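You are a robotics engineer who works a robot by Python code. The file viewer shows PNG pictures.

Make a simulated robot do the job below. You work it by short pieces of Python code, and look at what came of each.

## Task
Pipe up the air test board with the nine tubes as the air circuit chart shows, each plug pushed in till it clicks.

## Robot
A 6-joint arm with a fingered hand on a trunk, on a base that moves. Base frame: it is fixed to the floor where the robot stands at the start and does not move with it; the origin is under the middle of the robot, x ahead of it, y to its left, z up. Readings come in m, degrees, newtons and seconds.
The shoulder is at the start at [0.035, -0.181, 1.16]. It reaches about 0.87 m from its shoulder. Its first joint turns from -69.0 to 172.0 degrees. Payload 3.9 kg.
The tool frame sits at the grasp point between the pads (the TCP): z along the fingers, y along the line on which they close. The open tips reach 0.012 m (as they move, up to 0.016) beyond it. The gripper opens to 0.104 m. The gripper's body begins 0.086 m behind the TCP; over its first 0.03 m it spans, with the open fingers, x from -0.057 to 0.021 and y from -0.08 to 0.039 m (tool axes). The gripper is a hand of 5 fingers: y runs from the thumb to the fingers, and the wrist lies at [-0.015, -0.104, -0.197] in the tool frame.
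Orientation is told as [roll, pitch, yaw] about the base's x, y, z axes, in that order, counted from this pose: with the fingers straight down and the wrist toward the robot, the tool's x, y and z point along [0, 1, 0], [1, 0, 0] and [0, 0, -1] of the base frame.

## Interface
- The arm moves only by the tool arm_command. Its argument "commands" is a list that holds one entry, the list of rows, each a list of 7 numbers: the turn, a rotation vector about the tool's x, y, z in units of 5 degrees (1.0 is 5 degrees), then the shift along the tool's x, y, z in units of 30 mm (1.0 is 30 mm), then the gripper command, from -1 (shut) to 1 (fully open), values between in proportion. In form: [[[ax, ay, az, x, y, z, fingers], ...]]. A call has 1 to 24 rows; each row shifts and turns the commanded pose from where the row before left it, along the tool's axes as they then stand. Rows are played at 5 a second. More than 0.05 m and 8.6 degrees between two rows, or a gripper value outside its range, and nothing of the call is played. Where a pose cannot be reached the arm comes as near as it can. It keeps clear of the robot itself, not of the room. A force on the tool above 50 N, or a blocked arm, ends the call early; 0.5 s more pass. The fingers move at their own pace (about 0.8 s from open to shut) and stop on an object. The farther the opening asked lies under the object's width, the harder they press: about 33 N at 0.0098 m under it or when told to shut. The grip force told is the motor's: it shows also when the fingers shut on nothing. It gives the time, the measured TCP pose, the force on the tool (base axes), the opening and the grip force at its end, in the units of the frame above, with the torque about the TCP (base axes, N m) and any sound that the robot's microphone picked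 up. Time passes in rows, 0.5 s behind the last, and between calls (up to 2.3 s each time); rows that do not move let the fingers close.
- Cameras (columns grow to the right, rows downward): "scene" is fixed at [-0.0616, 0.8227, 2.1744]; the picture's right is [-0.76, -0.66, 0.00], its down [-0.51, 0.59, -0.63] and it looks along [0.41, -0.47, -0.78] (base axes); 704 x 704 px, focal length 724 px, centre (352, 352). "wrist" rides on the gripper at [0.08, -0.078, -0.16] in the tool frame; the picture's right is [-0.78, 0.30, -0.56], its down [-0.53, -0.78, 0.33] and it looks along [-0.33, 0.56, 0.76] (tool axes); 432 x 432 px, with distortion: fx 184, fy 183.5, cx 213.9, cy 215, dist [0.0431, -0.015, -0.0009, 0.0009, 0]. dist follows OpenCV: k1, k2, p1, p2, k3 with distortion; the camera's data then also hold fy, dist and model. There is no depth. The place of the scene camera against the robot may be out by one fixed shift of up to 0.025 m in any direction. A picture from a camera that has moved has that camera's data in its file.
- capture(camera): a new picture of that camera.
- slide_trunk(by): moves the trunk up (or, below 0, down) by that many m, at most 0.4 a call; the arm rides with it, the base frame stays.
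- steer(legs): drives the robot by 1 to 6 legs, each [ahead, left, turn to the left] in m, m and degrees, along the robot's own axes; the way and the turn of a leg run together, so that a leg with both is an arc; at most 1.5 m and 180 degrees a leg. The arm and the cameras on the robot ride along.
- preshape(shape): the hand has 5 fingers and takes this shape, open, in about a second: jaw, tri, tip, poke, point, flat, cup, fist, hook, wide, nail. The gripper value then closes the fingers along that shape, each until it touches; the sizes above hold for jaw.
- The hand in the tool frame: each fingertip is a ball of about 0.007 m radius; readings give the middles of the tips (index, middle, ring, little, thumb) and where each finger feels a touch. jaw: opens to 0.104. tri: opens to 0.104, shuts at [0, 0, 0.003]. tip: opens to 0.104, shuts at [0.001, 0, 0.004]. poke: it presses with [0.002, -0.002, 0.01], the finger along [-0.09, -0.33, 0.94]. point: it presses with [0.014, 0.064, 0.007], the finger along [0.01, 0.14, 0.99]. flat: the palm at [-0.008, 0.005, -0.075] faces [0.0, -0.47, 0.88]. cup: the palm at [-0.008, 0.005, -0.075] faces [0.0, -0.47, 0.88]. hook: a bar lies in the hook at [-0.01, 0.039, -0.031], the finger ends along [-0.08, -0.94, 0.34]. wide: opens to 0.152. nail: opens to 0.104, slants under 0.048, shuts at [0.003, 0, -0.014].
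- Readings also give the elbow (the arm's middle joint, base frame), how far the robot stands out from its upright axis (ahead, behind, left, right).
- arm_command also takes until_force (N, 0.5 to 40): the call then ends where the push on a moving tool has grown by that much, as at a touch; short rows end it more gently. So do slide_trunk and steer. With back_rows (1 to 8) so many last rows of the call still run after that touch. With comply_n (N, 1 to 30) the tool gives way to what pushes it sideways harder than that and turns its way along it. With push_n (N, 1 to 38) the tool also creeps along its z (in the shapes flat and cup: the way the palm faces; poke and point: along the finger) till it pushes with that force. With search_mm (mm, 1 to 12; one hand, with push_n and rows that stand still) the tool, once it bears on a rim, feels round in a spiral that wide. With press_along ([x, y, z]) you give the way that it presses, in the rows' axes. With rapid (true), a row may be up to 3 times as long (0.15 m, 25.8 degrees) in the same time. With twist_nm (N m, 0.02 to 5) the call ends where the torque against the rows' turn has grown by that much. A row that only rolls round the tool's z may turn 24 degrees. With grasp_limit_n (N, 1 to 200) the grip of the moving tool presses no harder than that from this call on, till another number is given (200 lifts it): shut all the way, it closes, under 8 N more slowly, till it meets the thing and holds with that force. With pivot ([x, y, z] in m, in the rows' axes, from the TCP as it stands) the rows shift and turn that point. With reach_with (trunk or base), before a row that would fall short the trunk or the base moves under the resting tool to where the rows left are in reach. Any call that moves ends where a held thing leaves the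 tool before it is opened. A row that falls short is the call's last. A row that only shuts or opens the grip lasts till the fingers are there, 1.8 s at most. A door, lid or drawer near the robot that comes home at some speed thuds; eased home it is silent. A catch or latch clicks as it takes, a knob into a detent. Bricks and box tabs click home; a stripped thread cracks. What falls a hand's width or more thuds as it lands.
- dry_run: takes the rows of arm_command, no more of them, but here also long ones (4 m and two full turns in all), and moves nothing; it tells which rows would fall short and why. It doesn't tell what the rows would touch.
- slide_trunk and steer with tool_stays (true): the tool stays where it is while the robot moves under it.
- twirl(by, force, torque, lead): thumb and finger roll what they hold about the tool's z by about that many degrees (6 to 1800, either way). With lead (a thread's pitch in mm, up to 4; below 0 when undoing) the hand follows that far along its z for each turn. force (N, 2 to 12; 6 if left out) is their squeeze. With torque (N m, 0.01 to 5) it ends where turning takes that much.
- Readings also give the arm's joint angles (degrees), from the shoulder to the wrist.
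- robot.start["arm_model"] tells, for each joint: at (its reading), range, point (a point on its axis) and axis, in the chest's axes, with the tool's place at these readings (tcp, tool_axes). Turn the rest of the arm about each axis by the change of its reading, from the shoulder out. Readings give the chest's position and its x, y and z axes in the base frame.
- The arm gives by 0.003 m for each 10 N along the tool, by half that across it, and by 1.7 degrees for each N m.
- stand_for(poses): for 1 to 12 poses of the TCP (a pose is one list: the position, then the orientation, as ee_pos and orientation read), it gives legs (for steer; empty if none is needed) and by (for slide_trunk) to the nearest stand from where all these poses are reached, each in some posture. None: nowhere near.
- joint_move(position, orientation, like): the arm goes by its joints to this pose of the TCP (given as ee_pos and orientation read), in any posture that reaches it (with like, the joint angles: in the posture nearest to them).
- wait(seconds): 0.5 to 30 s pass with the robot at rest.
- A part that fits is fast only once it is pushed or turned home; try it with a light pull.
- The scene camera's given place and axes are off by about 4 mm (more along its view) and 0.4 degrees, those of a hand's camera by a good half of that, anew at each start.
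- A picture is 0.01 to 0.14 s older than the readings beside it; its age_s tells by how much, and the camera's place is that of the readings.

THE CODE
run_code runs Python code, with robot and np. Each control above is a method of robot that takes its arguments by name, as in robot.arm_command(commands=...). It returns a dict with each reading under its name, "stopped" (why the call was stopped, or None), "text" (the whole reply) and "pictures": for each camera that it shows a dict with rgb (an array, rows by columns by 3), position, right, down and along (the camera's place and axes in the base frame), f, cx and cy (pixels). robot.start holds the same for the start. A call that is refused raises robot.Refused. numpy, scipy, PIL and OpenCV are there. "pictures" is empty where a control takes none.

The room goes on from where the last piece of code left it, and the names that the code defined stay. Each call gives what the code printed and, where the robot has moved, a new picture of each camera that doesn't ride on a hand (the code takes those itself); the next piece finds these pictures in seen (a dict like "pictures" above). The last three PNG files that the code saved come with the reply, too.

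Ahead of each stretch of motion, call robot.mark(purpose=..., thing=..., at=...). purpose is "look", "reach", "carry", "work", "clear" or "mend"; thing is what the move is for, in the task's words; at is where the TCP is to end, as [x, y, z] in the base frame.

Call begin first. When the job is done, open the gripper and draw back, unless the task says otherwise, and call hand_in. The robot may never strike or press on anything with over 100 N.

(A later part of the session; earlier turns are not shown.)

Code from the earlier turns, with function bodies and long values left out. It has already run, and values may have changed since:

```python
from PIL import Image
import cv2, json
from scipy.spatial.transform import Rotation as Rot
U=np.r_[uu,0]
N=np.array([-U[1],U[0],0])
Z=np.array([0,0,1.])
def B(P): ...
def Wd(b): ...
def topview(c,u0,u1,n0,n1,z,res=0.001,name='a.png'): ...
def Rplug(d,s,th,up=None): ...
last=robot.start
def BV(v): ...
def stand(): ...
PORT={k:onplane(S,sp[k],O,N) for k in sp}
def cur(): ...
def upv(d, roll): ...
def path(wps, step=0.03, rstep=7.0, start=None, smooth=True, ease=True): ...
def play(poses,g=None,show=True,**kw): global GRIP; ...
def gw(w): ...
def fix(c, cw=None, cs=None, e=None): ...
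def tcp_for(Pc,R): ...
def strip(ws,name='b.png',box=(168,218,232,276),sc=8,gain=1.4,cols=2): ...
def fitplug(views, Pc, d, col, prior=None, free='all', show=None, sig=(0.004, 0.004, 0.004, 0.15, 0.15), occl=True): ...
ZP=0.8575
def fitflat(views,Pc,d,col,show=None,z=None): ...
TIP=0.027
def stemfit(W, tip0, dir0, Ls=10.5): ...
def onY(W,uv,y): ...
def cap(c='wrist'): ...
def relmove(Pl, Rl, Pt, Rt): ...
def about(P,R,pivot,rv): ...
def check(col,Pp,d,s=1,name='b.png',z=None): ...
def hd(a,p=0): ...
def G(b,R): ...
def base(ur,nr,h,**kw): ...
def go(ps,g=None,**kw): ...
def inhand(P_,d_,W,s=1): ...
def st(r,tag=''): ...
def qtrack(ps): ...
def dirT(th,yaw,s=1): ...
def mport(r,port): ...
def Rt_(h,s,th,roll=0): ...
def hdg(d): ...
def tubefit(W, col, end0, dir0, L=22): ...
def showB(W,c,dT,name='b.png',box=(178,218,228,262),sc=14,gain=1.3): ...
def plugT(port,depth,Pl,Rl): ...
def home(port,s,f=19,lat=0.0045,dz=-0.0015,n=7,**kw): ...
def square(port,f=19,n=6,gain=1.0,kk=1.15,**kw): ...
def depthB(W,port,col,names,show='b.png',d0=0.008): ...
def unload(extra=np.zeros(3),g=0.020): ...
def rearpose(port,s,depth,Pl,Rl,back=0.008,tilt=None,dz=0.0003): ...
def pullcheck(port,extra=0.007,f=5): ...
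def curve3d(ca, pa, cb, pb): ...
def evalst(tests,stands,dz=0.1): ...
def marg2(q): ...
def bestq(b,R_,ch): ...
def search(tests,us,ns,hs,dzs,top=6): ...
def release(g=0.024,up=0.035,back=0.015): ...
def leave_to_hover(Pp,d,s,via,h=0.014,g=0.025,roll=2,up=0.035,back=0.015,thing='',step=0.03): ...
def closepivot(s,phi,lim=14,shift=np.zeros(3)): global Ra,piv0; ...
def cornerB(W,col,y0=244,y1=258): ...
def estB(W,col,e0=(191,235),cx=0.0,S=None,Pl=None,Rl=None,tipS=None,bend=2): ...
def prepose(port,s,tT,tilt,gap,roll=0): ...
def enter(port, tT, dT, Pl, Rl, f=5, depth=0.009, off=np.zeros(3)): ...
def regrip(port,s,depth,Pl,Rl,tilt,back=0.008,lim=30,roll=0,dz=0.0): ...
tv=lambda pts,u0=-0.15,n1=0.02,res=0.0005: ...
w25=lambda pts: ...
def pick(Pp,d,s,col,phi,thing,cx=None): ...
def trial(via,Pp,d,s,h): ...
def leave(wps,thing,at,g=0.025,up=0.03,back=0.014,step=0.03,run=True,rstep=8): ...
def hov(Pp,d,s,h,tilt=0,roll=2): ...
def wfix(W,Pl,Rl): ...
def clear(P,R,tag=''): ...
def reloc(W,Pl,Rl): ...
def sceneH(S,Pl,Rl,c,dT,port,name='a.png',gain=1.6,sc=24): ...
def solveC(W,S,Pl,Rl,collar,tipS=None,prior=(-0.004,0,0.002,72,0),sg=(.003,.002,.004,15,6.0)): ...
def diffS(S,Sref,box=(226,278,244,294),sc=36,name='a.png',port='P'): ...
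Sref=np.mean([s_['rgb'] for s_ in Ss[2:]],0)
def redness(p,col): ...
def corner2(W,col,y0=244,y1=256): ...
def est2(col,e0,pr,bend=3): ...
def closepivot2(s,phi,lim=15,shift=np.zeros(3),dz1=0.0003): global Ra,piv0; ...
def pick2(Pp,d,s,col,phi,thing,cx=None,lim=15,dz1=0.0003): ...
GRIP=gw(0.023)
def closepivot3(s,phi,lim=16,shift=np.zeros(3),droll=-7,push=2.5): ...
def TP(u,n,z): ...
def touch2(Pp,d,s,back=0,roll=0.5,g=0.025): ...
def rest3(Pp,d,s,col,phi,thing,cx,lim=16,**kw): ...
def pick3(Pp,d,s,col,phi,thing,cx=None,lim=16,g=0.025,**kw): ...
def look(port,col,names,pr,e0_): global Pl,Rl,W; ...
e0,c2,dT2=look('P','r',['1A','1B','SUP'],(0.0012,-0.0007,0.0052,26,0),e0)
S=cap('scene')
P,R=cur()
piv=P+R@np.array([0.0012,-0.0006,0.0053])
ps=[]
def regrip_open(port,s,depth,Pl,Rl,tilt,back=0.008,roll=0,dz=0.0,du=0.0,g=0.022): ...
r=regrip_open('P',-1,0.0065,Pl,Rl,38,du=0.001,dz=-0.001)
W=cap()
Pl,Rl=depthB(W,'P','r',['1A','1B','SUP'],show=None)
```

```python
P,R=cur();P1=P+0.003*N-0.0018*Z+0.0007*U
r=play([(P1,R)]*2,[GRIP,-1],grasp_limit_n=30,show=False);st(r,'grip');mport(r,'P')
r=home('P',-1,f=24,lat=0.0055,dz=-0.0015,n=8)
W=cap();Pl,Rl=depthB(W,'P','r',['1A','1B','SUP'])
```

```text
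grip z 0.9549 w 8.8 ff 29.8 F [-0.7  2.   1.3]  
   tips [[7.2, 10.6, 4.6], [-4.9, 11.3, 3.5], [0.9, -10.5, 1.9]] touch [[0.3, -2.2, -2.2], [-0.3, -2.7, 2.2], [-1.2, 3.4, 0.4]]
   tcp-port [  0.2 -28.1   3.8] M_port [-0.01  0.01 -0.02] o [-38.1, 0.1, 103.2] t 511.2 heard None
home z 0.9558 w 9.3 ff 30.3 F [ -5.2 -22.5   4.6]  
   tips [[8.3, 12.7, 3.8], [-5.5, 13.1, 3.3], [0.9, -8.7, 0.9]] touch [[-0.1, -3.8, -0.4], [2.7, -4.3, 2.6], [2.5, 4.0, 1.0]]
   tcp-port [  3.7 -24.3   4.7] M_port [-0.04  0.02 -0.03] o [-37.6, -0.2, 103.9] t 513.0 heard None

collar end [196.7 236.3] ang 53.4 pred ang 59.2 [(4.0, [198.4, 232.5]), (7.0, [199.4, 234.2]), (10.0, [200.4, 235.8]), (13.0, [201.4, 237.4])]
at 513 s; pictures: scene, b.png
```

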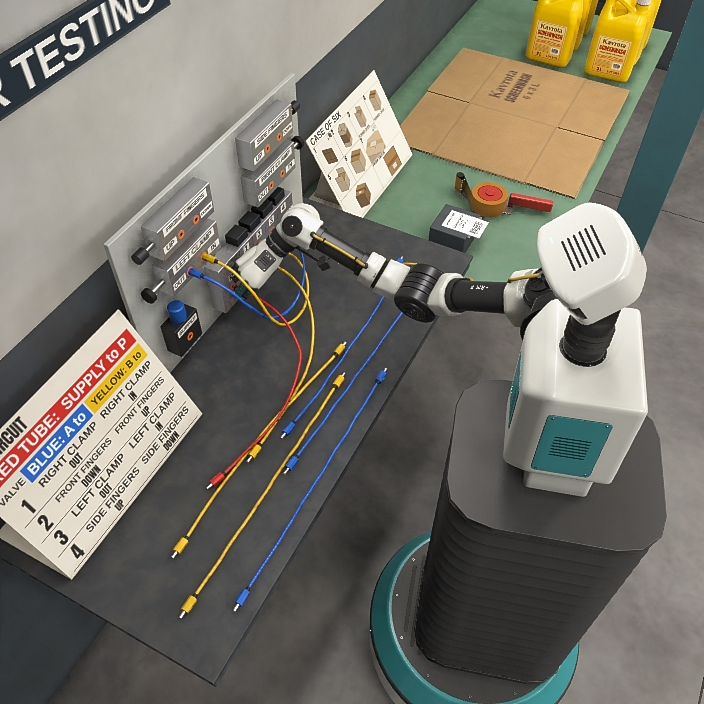

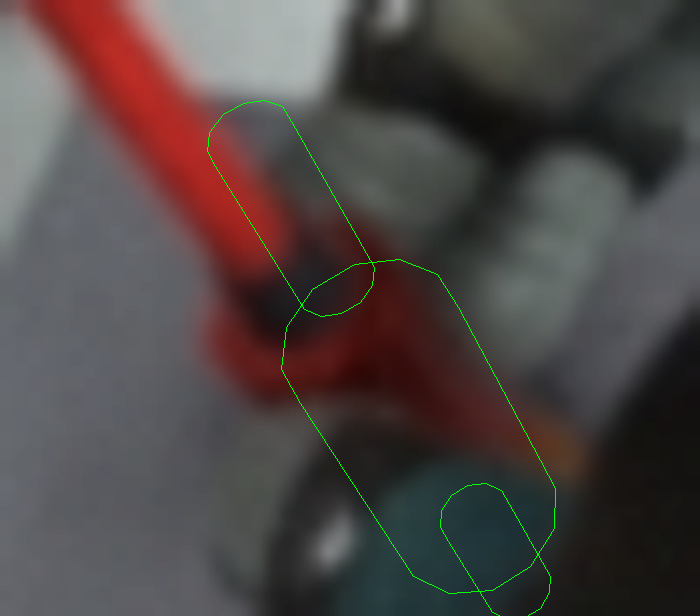

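```python
import inspect
W=cap();Pl,Rl=depthB(W,'P','red' if 'red' in str(inspect.getsource(tubefit)) else 'r',['1A','1B','SUP'])
```

```text
collar end [196.7 236.3] ang 53.4 pred ang 59.2 [(4.0, [198.4, 232.5]), (7.0, [199.4, 234.2]), (10.0, [200.4, 235.8]), (13.0, [201.4, 237.4])]
at 513 s; pictures: b.png
```

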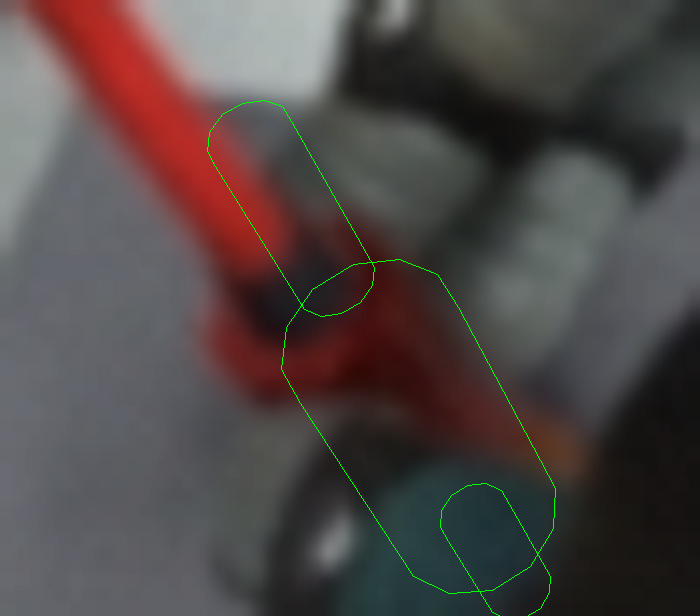

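```python
robot.mark(purpose='work',thing='red plug into P',at=(PORT['P']-0.018*N).tolist())
r=home('P',-1,f=24,lat=-0.0065,dz=0.0015,n=8)
W=cap();Pl,Rl=depthB(W,'P','red',['1A','1B','SUP'])
```

```text
home z 0.9561 w 9.3 ff 29.9 F [  0.6 -22.5   5.5]  
   tips [[8.3, 12.7, 3.8], [-4.9, 12.3, 2.2], [2.9, -8.9, 2.4]] touch [[-0.2, -3.5, -0.2], [2.7, -2.8, 3.7], [1.3, 4.0, -0.3]]
   tcp-port [  1.  -24.2   5. ] M_port [-0.09  0.    0.08] o [-37.5, 0.1, 103.7] t 514.9 heard None

Traceback (most recent call last):
  File "code276", line 3, in <module>
    W=cap();Pl,Rl=depthB(W,'P','red',['1A','1B','SUP'])
                  ~~~~~~^^^^^^^^^^^^^^^^^^^^^^^^^^^^^^^
  File "code142", line 4, in depthB
    p=pxT(W,[c-0.0222*dT,c-0.036*dT]);e=tubefit(W,col,p[0],p[1]-p[0])
                                        ~~~~~~~^^^^^^^^^^^^^^^^^^^^^^
  File "code130", line 6, in tubefit
    g=score(W['rgb'].astype(np.float32),col).astype(np.float32);e=np.array(end0,float);a=np.array(dir0,float);a/=np.linalg.norm(a)
      ^^^^^^^^^^^^^^^^^^^^^^^^^^^^^^^^^^^^^^^^^^^^^
AttributeError: 'NoneType' object has no attribute 'astype'
at 515 s; pictures: scene
```

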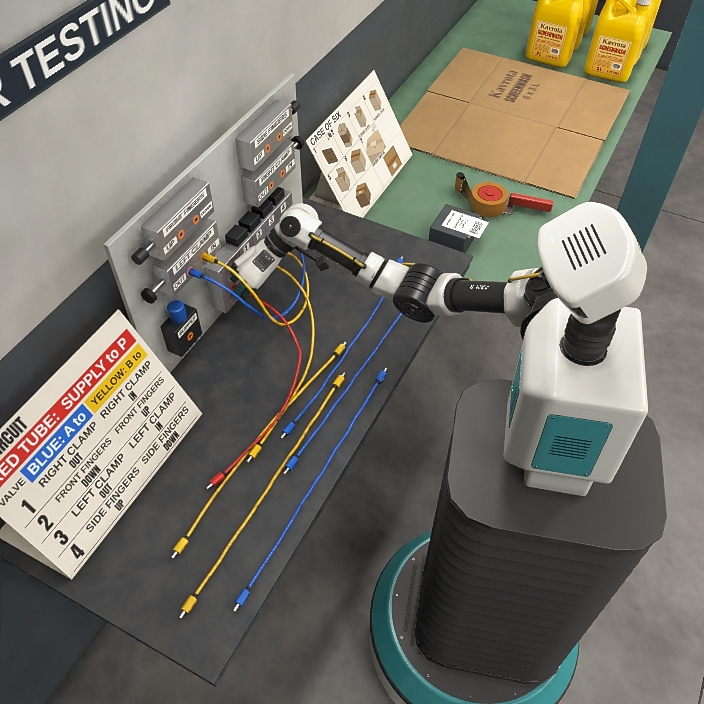

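```python
W=cap();Pl,Rl=depthB(W,'P','r',['1A','1B','SUP']);print(BV(Pl-PORT['P'])*1000)
Image.fromarray(cv2.resize(W['rgb'][150:330,120:300],None,fx=5,fy=5,interpolation=cv2.INTER_CUBIC)).save('a.png')
```

```text
collar end [197.  235.5] ang 55.0 pred ang 58.2 [(4.0, [196.4, 232.5]), (7.0, [197.4, 234.2]), (10.0, [198.5, 235.9]), (13.0, [199.5, 237.5])]
[  0.8697 -24.4095   3.7314]
at 515 s; pictures: b.png, a.png
```

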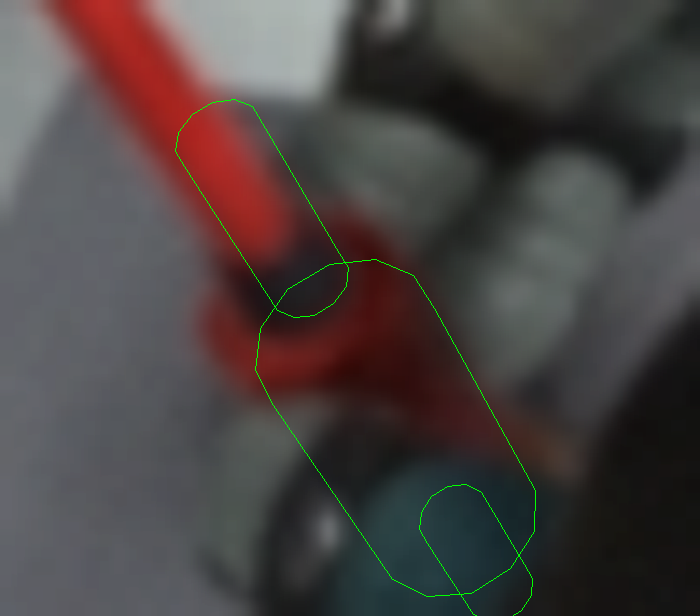

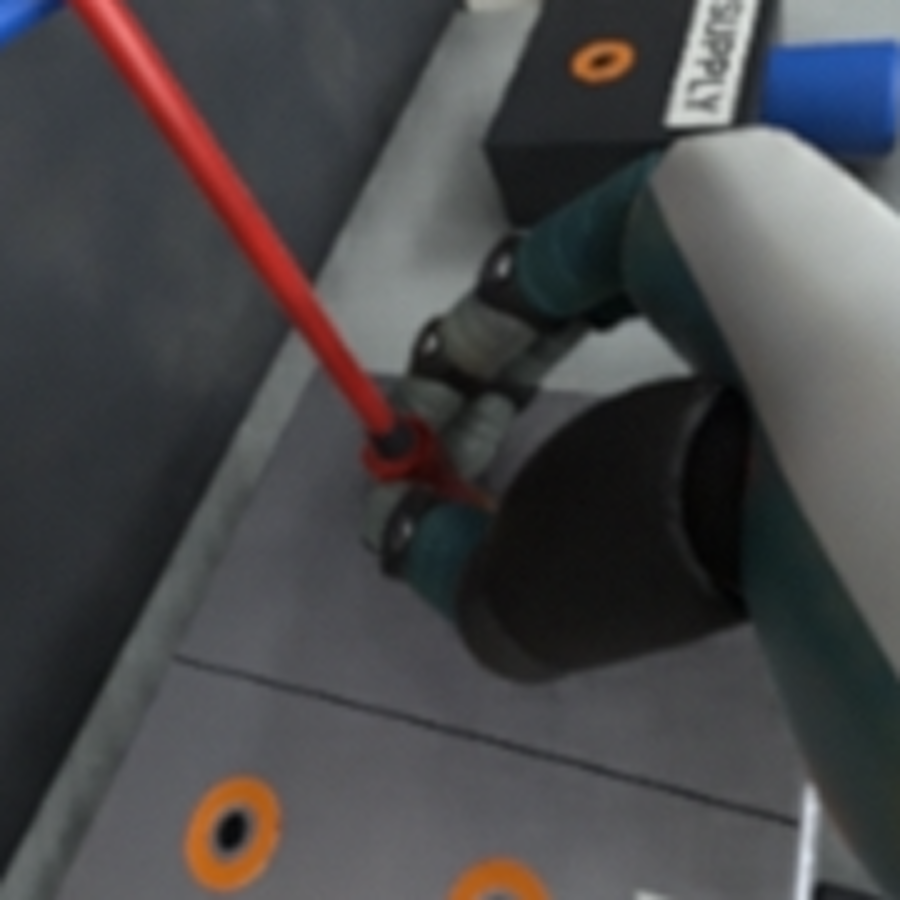

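```python
r=square('P',f=25,n=8,gain=1.0)
W=cap();Pl,Rl=depthB(W,'P','r',['1A','1B','SUP']);print(BV(Pl-PORT['P'])*1000)
```

```text
du,dz 2.9 3.3
square z 0.9581 w 9.4 ff 29.7 F [ -3.2 -22.    2.8]  snap
   tips [[8.3, 12.7, 3.8], [-5.2, 12.6, 3.2], [3.2, -9.3, 0.7]] touch [[0.0, -3.0, -1.1], [3.7, -3.8, 3.2], [0.3, 4.0, 1.7]]
   tcp-port [  1.3 -18.1   7. ] M_port [ 0.   -0.   -0.01] o [-37.3, 0.1, 103.7] t 516.8 heard snap

collar end [197.4 235.4] ang 57.9 pred ang 57.9 [(4.0, [193.5, 229.0]), (7.0, [194.6, 230.8]), (10.0, [195.7, 232.5]), (13.0, [196.8, 234.2])]
[  1.5514 -19.7557   5.2027]
at 517 s; pictures: scene, b.png
```

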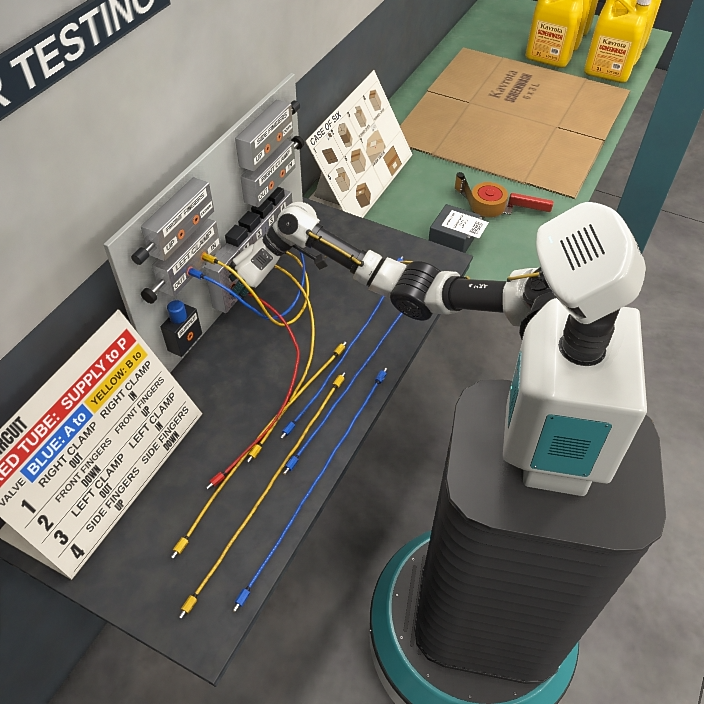

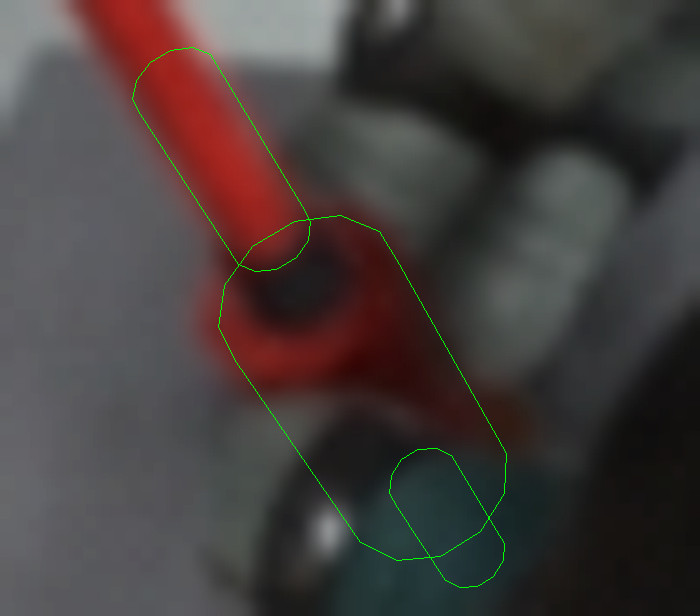

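```python
r=pullcheck('P',extra=0.008)
S=fix(cap('scene'));topview(S,-0.8,0.36,-0.45,0.05,ZP,0.001,'a.png');topview(S,-0.56,-0.2,-0.36,-0.12,ZP,0.0004,'b.png')
```

```text
pull z 0.9587 w 9.0 ff 30.5 F [ 0.3 10.3 -0.9]  
   tips [[8.3, 12.7, 3.8], [-4.8, 12.1, 3.3], [1.7, -9.0, 0.6]] touch [[-1.5, -3.9, -1.7], [1.8, -3.5, 3.0], [-1.1, 3.4, 1.1]]
   tcp-port [  1.5 -22.4   7.6] M_port [0.   0.03 0.  ] o [-38.4, 0.3, 103.2] t 518.0 heard None
at 518 s; pictures: scene, a.png, b.png
```

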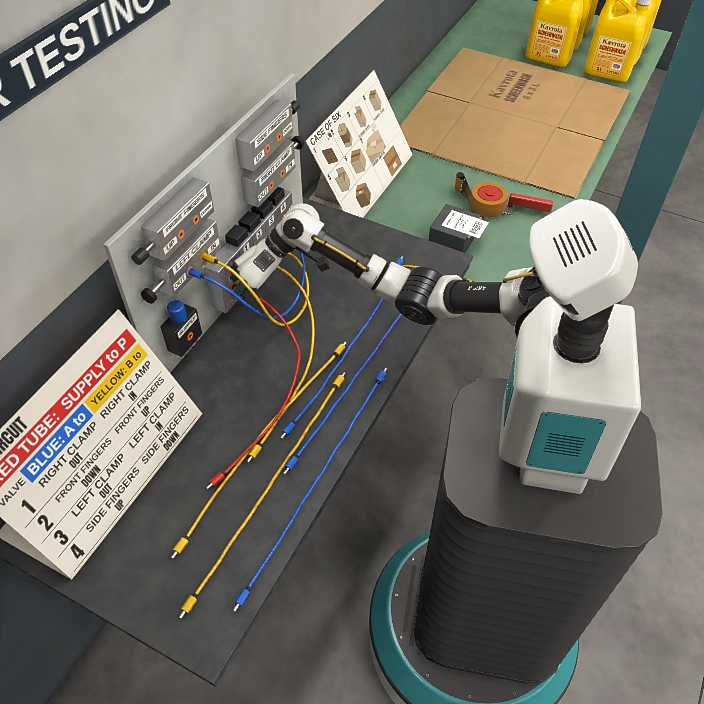

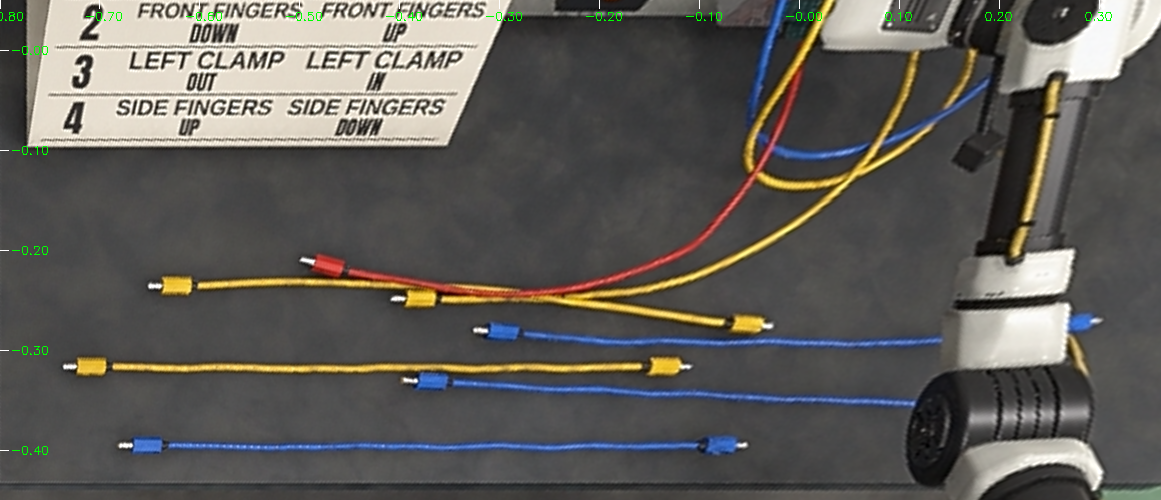

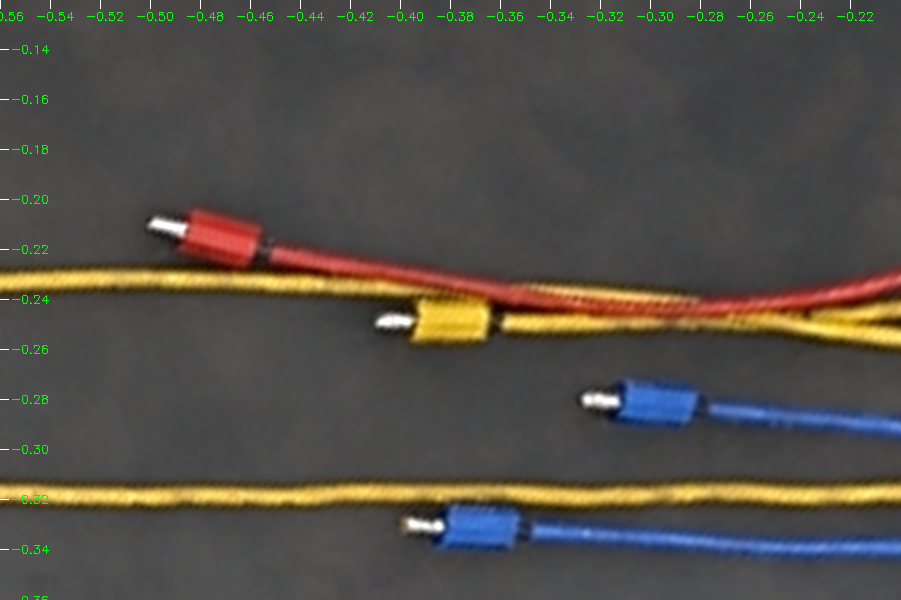

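```python
TH=0;PIN=np.array([0,-.0005,.004])
```

```text
at 518 s; pictures: none, as the robot has not moved
```

```python
tests={'rL':((-.471,-.215,ZP),Rt_(169,1,0)),'rL20':((-.471,-.215,ZP+.01),Rt_(169,1,20)),'mid':((-.33,-.2,.92),Rt_(130,1,22)),'SUP29':((-.2405,-.035,.949),Rt_(90,1,29)),'SUP38':((-.2405,-.015,.949),Rt_(90,1,38))}
evalst(tests,[(-.237,-.779,16.5),(-.3,-.75,16.5),(-.35,-.75,16.5),(-.47,-.72,11),(-.4,-.75,16.5),(-.3,-.75,25),(-.26,-.72,35),(-.35,-.72,30)])
tests2={'y3R':((-.052,-.272,ZP),Rt_(-7,-1,0)),'y3R20':((-.052,-.272,ZP+.01),Rt_(-7,-1,20)),'4B29':((.165,-.035,.929),Rt_(90,-1,29)),'4B38':((.165,-.015,.929),Rt_(90,-1,38))}
evalst(tests2,[(-.237,-.779,16.5),(-.3,-.75,16.5),(-.35,-.75,16.5),(-.47,-.72,11),(-.4,-.75,16.5),(-.3,-.75,25),(-.26,-.72,35),(-.35,-.72,30),(-.19,-.72,11)])
```

```text
(-0.237, -0.779, 16.5) {'rL': (-99, None), 'rL20': (-99, None), 'mid': (-99, None), 'SUP29': (-99, None), 'SUP38': (-99, None)}
(-0.3, -0.75, 16.5) {'rL': (-99, None), 'rL20': (-99, None), 'mid': (-99, None), 'SUP29': (13, [-9, 42, -86]), 'SUP38': (14, [-9, 41, -78])}
(-0.35, -0.75, 16.5) {'rL': (-99, None), 'rL20': (-99, None), 'mid': (0, [-23, 99, -79]), 'SUP29': (18, [-5, 50, -86]), 'SUP38': (18, [-5, 49, -78])}
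(-0.47, -0.72, 11) {'rL': (-99, None), 'rL20': (-99, None), 'mid': (11, [-11, 112, -83]), 'SUP29': (23, [1, 64, -85]), 'SUP38': (24, [1, 64, -76])}
(-0.4, -0.75, 16.5) {'rL': (-99, None), 'rL20': (-99, None), 'mid': (8, [-15, 105, -82]), 'SUP29': (23, [0, 56, -86]), 'SUP38': (23, [0, 55, -77])}
(-0.3, -0.75, 25) {'rL': (-99, None), 'rL20': (-99, None), 'mid': (3, [-20, 100, -83]), 'SUP29': (22, [-1, 54, -91]), 'SUP38': (22, [-1, 53, -83])}
(-0.26, -0.72, 35) {'rL': (-99, None), 'rL20': (-99, None), 'mid': (5, [-18, 106, -88]), 'SUP29': (13, [5, 70, -101]), 'SUP38': (21, [5, 69, -94])}
(-0.35, -0.72, 30) {'rL': (-99, None), 'rL20': (2, [-21, 105, -70]), 'mid': (12, [-10, 115, -89]), 'SUP29': (15, [9, 76, -99]), 'SUP38': (24, [9, 75, -91])}
(-0.237, -0.779, 16.5) {'y3R': (29, [14, 115, -81]), 'y3R20': (22, [0, 107, -83]), '4B29': (-99, None), '4B38': (-99, None)}
(-0.3, -0.75, 16.5) {'y3R': (23, [33, 121, -74]), 'y3R20': (28, [13, 116, -85]), '4B29': (-99, None), '4B38': (-99, None)}
(-0.35, -0.75, 16.5) {'y3R': (24, [52, 119, -62]), 'y3R20': (27, [27, 117, -83]), '4B29': (-99, None), '4B38': (-99, None)}
(-0.47, -0.72, 11) {'y3R': (-99, None), 'y3R20': (29, [56, 115, -66]), '4B29': (-99, None), '4B38': (-99, None)}
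(-0.4, -0.75, 16.5) {'y3R': (-99, None), 'y3R20': (27, [43, 116, -77]), '4B29': (-99, None), '4B38': (-99, None)}
(-0.3, -0.75, 25) {'y3R': (-99, None), 'y3R20': (22, [30, 122, -88]), '4B29': (-99, None), '4B38': (-99, None)}
(-0.26, -0.72, 35) {'y3R': (-99, None), 'y3R20': (12, [39, 131, -92]), '4B29': (7, [74, 33, -77]), '4B38': (8, [74, 33, -71])}
(-0.35, -0.72, 30) {'y3R': (-99, None), 'y3R20': (-99, None), '4B29': (-99, None), '4B38': (-99, None)}
(-0.19, -0.72, 11) {'y3R': (12, [-10, 119, -80]), 'y3R20': (0, [-22, 110, -75]), '4B29': (10, [36, 36, -84]), '4B38': (14, [36, 40, -77])}
at 518 s; pictures: none, as the robot has not moved
```

```python
import time;t0=time.time()
o=search(tests,[-.35,-.42,-.5,-.58,-.65],[-.72,-.78],[11,20,30,40],[0.1],top=14);print(time.time()-t0)
print(last['robot x, y, heading'],[ (k,last[k]) for k in last if 'stands' in k or 'out' in k])
```

```text
['rL', 'rL20', 'mid', 'SUP29', 'SUP38']
(np.float64(19.8), -0.65, -0.78, 20, 0.1, [29, 30, 26, 20, 19])
(np.float64(15.3), -0.42, -0.78, 40, 0.1, [15, 25, 15, 15, 17])
(np.float64(15.2), -0.58, -0.78, 20, 0.1, [15, 28, 27, 25, 24])
(np.float64(14.9), -0.5, -0.78, 30, 0.1, [14, 26, 22, 24, 21])
(np.float64(13.7), -0.65, -0.72, 11, 0.1, [13, 24, 23, 31, 28])
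(np.float64(11.2), -0.58, -0.72, 20, 0.1, [11, 19, 15, 25, 24])
(np.float64(8.4), -0.5, -0.72, 30, 0.1, [8, 18, 11, 14, 20])
(np.float64(6.4), -0.35, -0.78, 40, 0.1, [6, 12, 15, 14, 17])
(np.float64(6.0), -0.42, -0.72, 40, 0.1, [7, 17, 9, 6, 14])
(np.float64(3.7), -0.58, -0.78, 11, 0.1, [3, 14, 26, 11, 10])
(np.float64(3.5), -0.65, -0.78, 11, 0.1, [15, 27, 34, 4, 3])
(np.float64(3.0), -0.42, -0.78, 30, 0.1, [2, 10, 20, 22, 20])
(np.float64(2.2), -0.5, -0.78, 20, 0.1, [2, 11, 24, 26, 23])
0.703925371170044
[0.1418, 0.0739, 30.3] [("joints allow a turn about the tool's z of", [240.0, -50.0]), ('stands out', [0.699, 0.314, 0.29, 0.495])]
at 518 s; pictures: none, as the robot has not moved
```

```python
def prefor(new,pose,old=None):
    old=stand() if old is None else old
    dR=Rot.from_euler('z',old[2]-new[2],degrees=True).as_matrix();a=Wd([new[0],new[1],0]);b=Wd([old[0],old[1],0])
    return b+dR@(pose[0]-a),dR@pose[1]
o=search(tests,[-.42,-.45,-.48],[-.78,-.8],[32,35,38,40],[0.1],top=8)
NEW=(-.45,-.79,36)
Pp=Wd([-.471,-.215,ZP]);d=hd(169)
ph=prefor(NEW,hov(Pp,d,1,0.15,8));print(B(ph[0]))
wps=[G((-.07,-.11,1.03),Rt_(75,-1,25)),G((-.07,-.19,1.04),Rt_(25,-1,10)),ph]
leave(wps,'red tube, free plug',Pp,run=False)
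```

```text
['rL', 'rL20', 'mid', 'SUP29', 'SUP38']
(np.float64(19.9), -0.48, -0.8, 35, 0.1, [20, 29, 22, 23, 19])
(np.float64(18.7), -0.45, -0.8, 38, 0.1, [19, 30, 19, 21, 18])
(np.float64(18.5), -0.48, -0.78, 35, 0.1, [18, 26, 18, 20, 19])
(np.float64(18.5), -0.48, -0.8, 38, 0.1, [24, 27, 19, 22, 18])
(np.float64(17.8), -0.45, -0.8, 40, 0.1, [22, 28, 20, 19, 17])
(np.float64(17.4), -0.45, -0.78, 38, 0.1, [17, 26, 18, 17, 18])
(np.float64(17.1), -0.42, -0.8, 40, 0.1, [17, 27, 17, 18, 18])
(np.float64(16.2), -0.45, -0.78, 40, 0.1, [20, 25, 16, 16, 17])
[-0.0642 -0.2295  1.0114]
21 rows; margins [39, 40, 39, 35, 31, 26, 23, 23, 21, 19, 16, 13, 10, 9, 9, 8, 8, 7, 6, 4, 4] q2 min 10 err 0.1
not run every row is in reach
fingertips at the last pose, as now bent (base frame): [[0.728, 0.041, 1.008], [0.723, 0.029, 1.007], [0.702, 0.004, 1.074], [0.697, -0.007, 1.077], [0.705, 0.04, 1.011]]
at 518 s; pictures: scene
```

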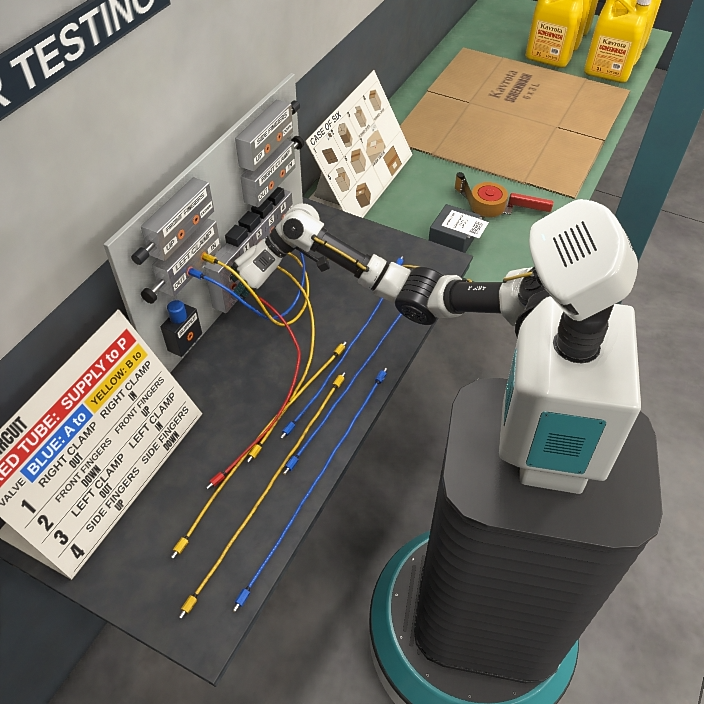

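```python
NEW=(-.46,-.79,37)
for h_,tl in ((0.15,8),(0.13,12),(0.13,20)):
    ph=prefor(NEW,hov(Pp,d,1,h_,tl));print(qtrack(path(wps[:2]+[ph]))[-1])
ph=prefor(NEW,hov(Pp,d,1,0.135,15))
r=leave(wps[:2]+[ph],'red tube, free plug',Pp)
if r and not r['stopped']:
    base(*NEW);print(B(cur()[0]))
    W=cap();topview(fix(W),-0.56,-0.3,-0.32,-0.14,ZP,0.0003,'b.png')
```

```text
([23, 15, 120, -6, -112, 45], np.float64(0.1), 3)
([17, 18, 122, -1, -106, 51], np.float64(0.1), 9)
([11, 26, 126, 9, -98, 63], np.float64(0.1), 16)
22 rows; margins [39, 40, 39, 36, 31, 26, 24, 23, 22, 19, 17, 14, 11, 10, 10, 11, 11, 11, 11, 11, 10, 10] q2 min 20 err 0.1
t 523.7 B [-0.045  -0.2341  0.9947] o [15.2, 2.4, -17.4] F(u,n,z) [ 0.1  0.4 -0.3] w 0.0256 ff 0.1 q [  17   20  122    3 -105   55] | stop: None {"joints allow a turn about the tool's z of": [20.0, -150.0]}
t 525.9 B [-0.474  -0.2114  0.9955] o [14.9, 2.2, 2.9] F(u,n,z) [ 0.  -0.4  0.3] w 0.0256 ff 0.0 q [  17   20  122    2 -105   54] | stop: None {}
stand [-0.4593 -0.7849 36.6323]
[-0.474  -0.2114  0.9955]
at 526 s; pictures: scene, b.png
```

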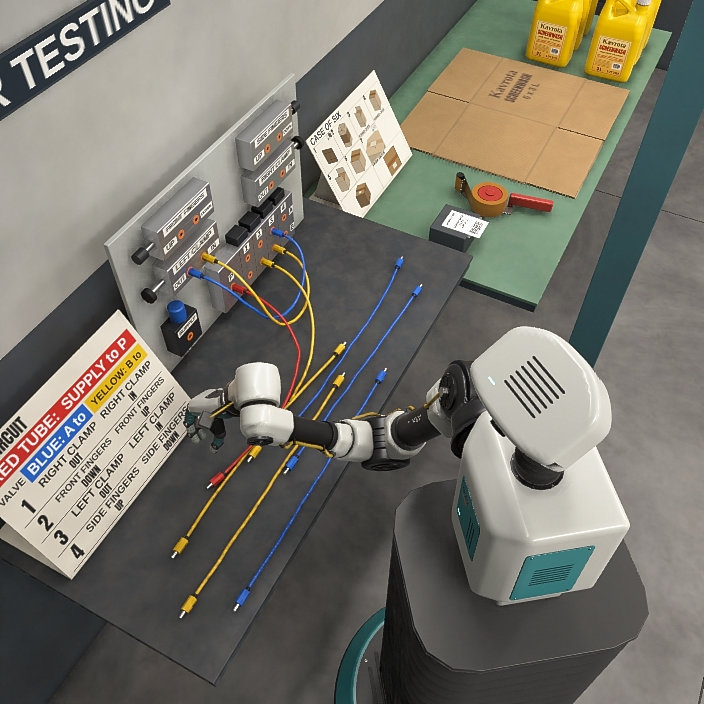

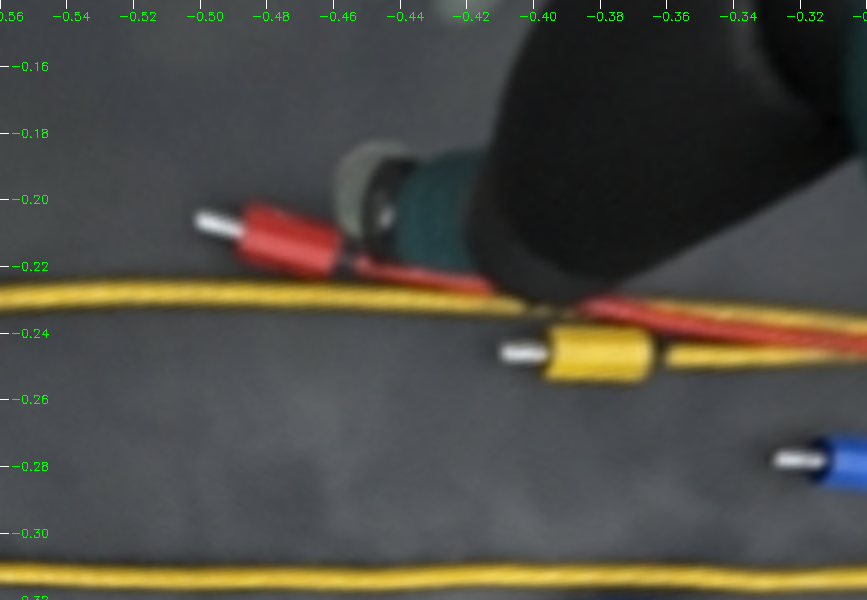

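```python
Pp,d=fitflat([W],Wd([-.4735,-.212,ZP]),hd(165),'r',show='a.png');print(B(Pp),hdg(d))
side=np.cross(Z,d)*-1  # toward the board
print(BV(side))
r=go(path([hov(Pp,d,1,0.06,4),hov(Pp+0.002*side,d,1,0.02,0)],step=0.03),gw(0.025))
W,P_,d_=check('r',Pp,d,1,'a.png');print(B(P_),hdg(d_));topview(fix(W),-0.53,-0.38,-0.28,-0.17,ZP,0.0002,'b.png')
```

```text
[-0.4737 -0.213   0.8575] 162.80440622327316
[ 0.2956  0.9553 -0.    ]
t 527.3 B [-0.4719 -0.2108  0.8812] o [0.1, 2.0, -3.4] F(u,n,z) [-0.1  0.1 -0.9] w 0.0256 ff 0.2 q [ 15   6 102 -22 -94  48] | stop: None {"joints allow a turn about the tool's z of": [50.0, -150.0]}
   plug vs pinch: fwd 0.0005 y -0.0024 up -0.0211 yaw -5.8
[-0.4724 -0.2134  0.8575] 168.6924943230096
at 527 s; pictures: scene, a.png, b.png
```

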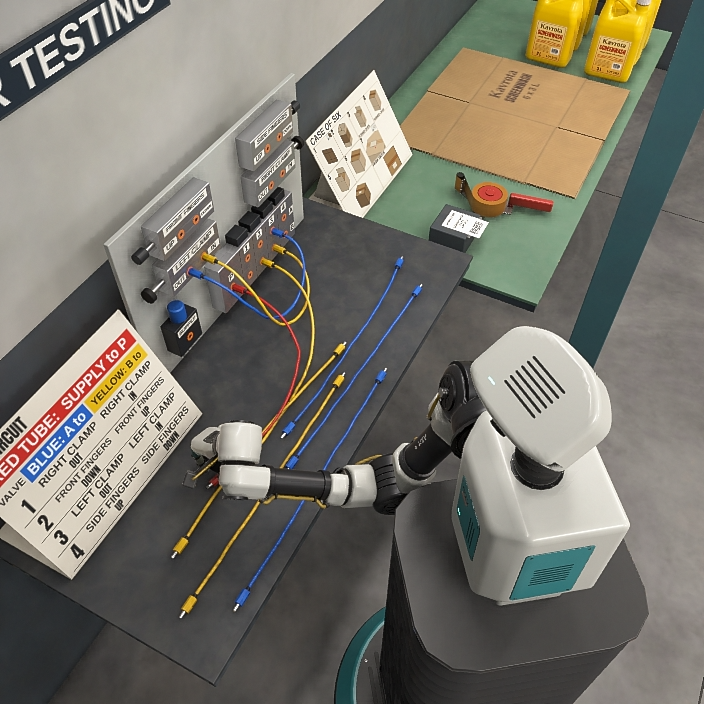

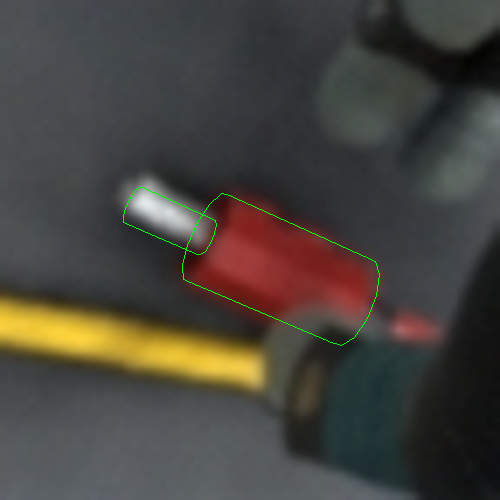

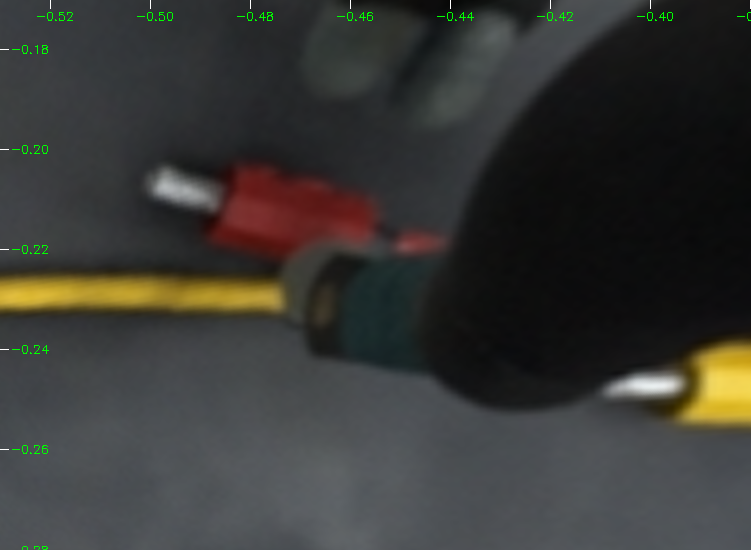

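```python
Pp=Wd([-.4726,-.2132,ZP]);d=hd(166);side=-np.cross(Z,d)
tips=np.array(last['fingertips']);print(tips[[0,1,4]]*1000)
def nudge(Pp,d,s,side,dist=0.014,g=0.025,dyaw=0,tipi=4,z0=0.8695,z1=0.8650,fwd=0):
    tp=np.array(last['fingertips']);tp=tp[4] if tipi==4 else (tp[0]+tp[1])/2;ps=[]
    for off,z,a in ((-0.0155,z0+0.004,0),(-0.0140,z0,0),(-0.014+dist*0.33,z0-0.0015,.33),(-0.014+dist*.66,(z0+z1)/2-0.001,.66),(-0.014+dist,z1,1)):
        dd=hd(hdg(d)+dyaw*a);R_=Rplug(dd,s,0,upv(dd,0.5*s));p=Pp+fwd*d+side*off-R_@(tp*[0 if tipi==4 else 0,1,0]);p[2]=z;ps.append((p,R_))
    r=play(ps,gw(g),until_force=4.5,show=False);st(r,'nudge');return r
r=nudge(Pp,d,1,side,0.014,dyaw=-3)
W=cap();topview(fix(W),-0.53,-0.38,-0.28,-0.17,ZP,0.0002,'b.png');print(B(cur()[0]))
```

```text
[[  7.6  20.3   3.9]
 [ -9.4  18.6   4.4]
 [ -0.4 -20.9   2.3]]
nudge z 0.8661 w 25.6 ff 0.0 F [-0.4  0.2 -0.5]  
   tips [[7.6, 20.3, 3.9], [-9.4, 18.6, 4.4], [-0.4, -20.9, 2.3]] touch [None, None, None]
[-0.4646 -0.1933  0.8661]
at 529 s; pictures: scene, b.png
```

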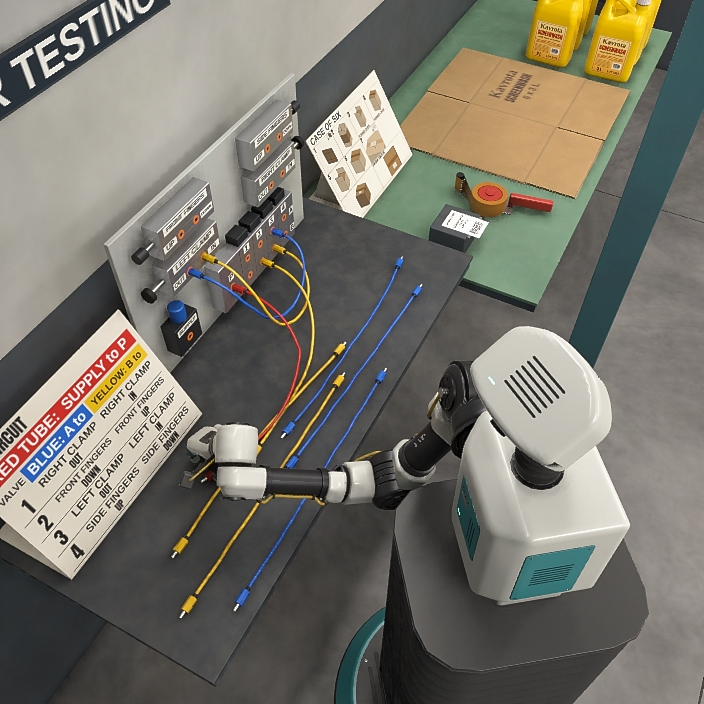

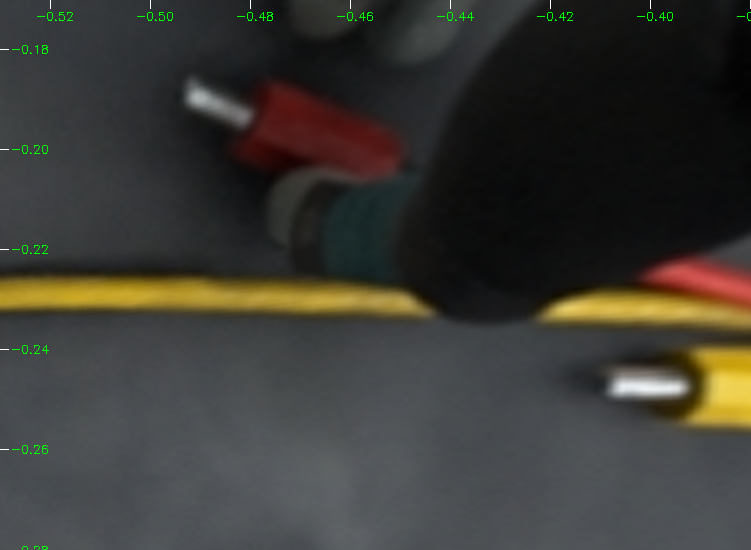

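```python
W,P_,d_=check('r',Wd([-.4665,-.1975,ZP]),hd(158),1,'a.png');print(B(P_),hdg(d_))
```

```text
plug vs pinch: fwd -0.0005 y -0.0057 up -0.0057 yaw 3.1
[-0.4671 -0.1984  0.8575] 159.92861768955993
at 529 s; pictures: a.png
```

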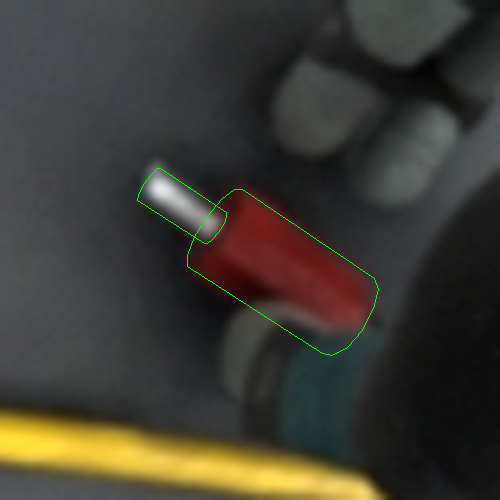

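```python
def touch2(Pp,d,s,back=0,roll=0.5,g=0.025):
    Rg=Rplug(d,s,0,upv(d,roll*s));Pc=Pp-back*d;P,R=cur();wps=[]
    if P[2]>0.874 or np.linalg.norm((P-tcp_for(Pc,Rg))[:2])>0.002 or Rot.from_matrix(R.T@Rg).magnitude()>0.06:
        p=tcp_for(Pc+0.008*Z,Rg);p[2]=min(p[2],P[2]-0.0005);wps.append((p,Rg))
    wps.append((tcp_for(Pc-0.005*Z,Rg),Rg))
    r=play(path(wps,step=0.006,rstep=5,ease=False,smooth=False),gw(g),until_force=2.4,show=False);st(r,'touch')
    assert r['stopped'] and r['ee_pos'][2]<0.8637
Pp,d=P_,d_
Ws=pick3(Pp,d,1,'r',20,'red tube, free plug',lim=16,g=0.025)
```

```text
touch z 0.8618 w 25.5 ff 0.0 F [-0.5  0.6  0.2] stopped in row 3: the force on the tool changed by 
   tips [[9.5, 19.6, 5.0], [-9.4, 18.6, 4.4], [-0.4, -20.9, 2.3]] touch [None, None, None]
   in hand c [-2.3 -3.2  5.5] theta 0.0 yaw 0.3 world pitch 0.0
close z 0.8628 w 9.9 ff 0.9 F [-0.9 -0.1  3. ]  
   tips [[9.3, 12.5, 3.7], [-9.3, 11.6, 4.1], [-0.7, -15.4, 3.8]] touch [[1.1, -5.8, -0.9], [-0.4, -5.6, -1.4], [2.7, 0.4, 6.7]]
pivot z 0.8637 w 10.3 ff 4.7 F [0.1 0.1 3.7]  
   tips [[8.2, 12.9, 4.1], [-7.8, 11.6, 3.8], [0.3, -14.3, 3.5]] touch [[0.7, -5.5, -1.6], [-0.7, -5.0, 0.7], [-1.2, 3.7, 2.3]]
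   o [20.0, -6.6, -6.3]
firm z 0.8698 w 10.7 ff 15.7 F [ 0.3 -0.7  0.5]  
   tips [[8.2, 12.9, 4.1], [-8.4, 12.0, 3.2], [-0.5, -12.6, 2.6]] touch [[0.6, -5.0, -1.2], [-0.7, -4.7, -0.3], [0.6, 4.4, 0.0]]
at 533 s; pictures: scene, a.png, b.png
```

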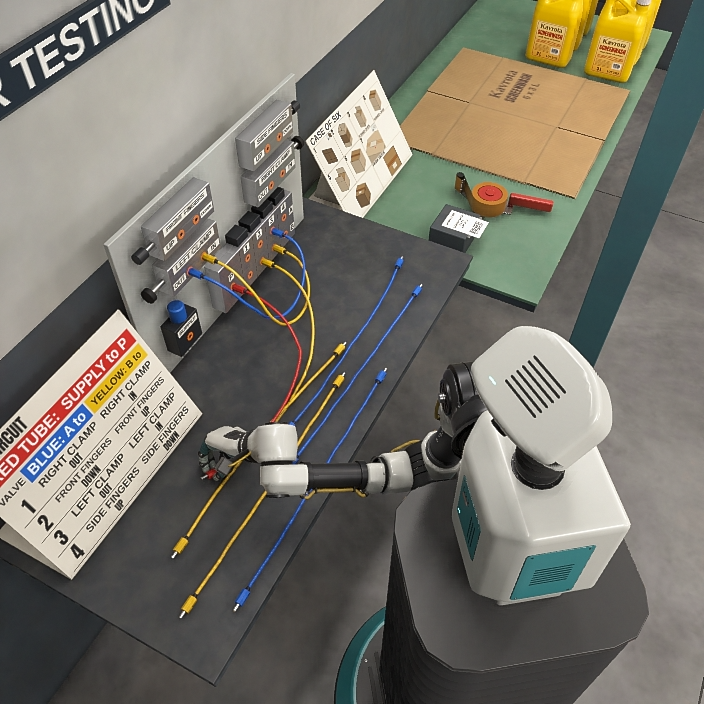

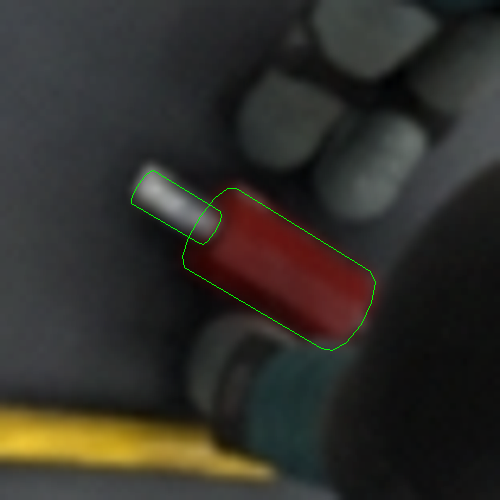

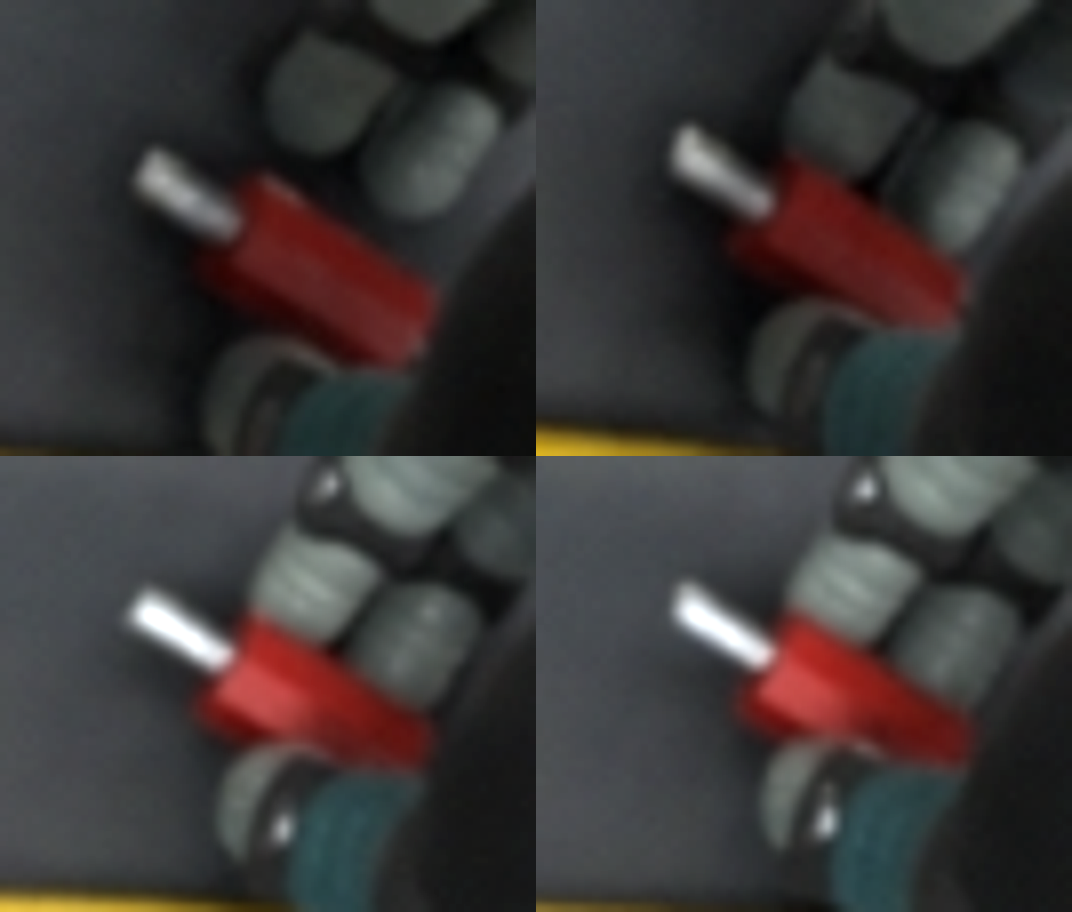

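```python
for Wx in Ws:
    tp,an=stemfit(Wx,(183,234),(0.85,0.5));print(np.round(tp,2),round(an,1),np.round(onY(Wx,tp,-0.0003)*1000,1))
W=cap();P,R=cur();P_,d_=fitplug([W],P+R@np.array([0,-.0005,.004]),R@dirT(3,0),'r',show='a.png');inhand(P_,d_,W,1)
```

```text
[182.07 232.82] 34.0 [27.3 -0.3  4.5]
[181.81 233.26] 32.4 [27.  -0.3  5.7]
[182.39 232.87] 32.5 [27.1 -0.3  4.2]
   in hand c [-3.8  6.1 17.1] theta -33.4 yaw -19.9 world pitch 45.4
at 533 s; pictures: a.png
```

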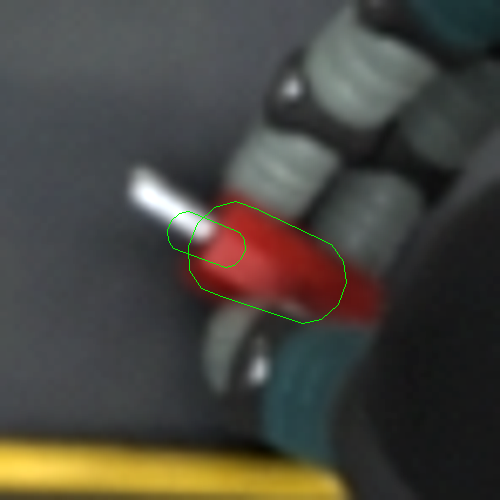

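```python
P,R=cur();pz=lambda z:(np.r_[P[:2],z],R)
r=play([pz(0.866),pz(0.8635),pz(0.8615),pz(0.8605)],-1,grasp_limit_n=4.5,show=False);st(r,'level');Wb=cap()
tp,an=stemfit(Wb,(181,235),(0.85,0.5));print(np.round(tp,2),round(an,1),np.round(onY(Wb,tp,-0.0003)*1000,1))
strip([Ws[2],Wb],'b.png',cols=2,sc=8,gain=1.3,box=(165,215,232,272))
```

```text
level z 0.8642 w 11.4 ff 4.5 F [-0.5 -0.4  8.4]  
   tips [[9.6, 13.5, 3.5], [-8.9, 11.8, 4.3], [0.1, -13.6, 2.9]] touch [[-0.5, -6.4, -0.1], [-2.7, -4.3, 2.5], [-2.9, 1.6, 4.7]]
[181.57 234.23] 30.9 [26.2 -0.3  7.9]
at 534 s; pictures: scene, b.png
```

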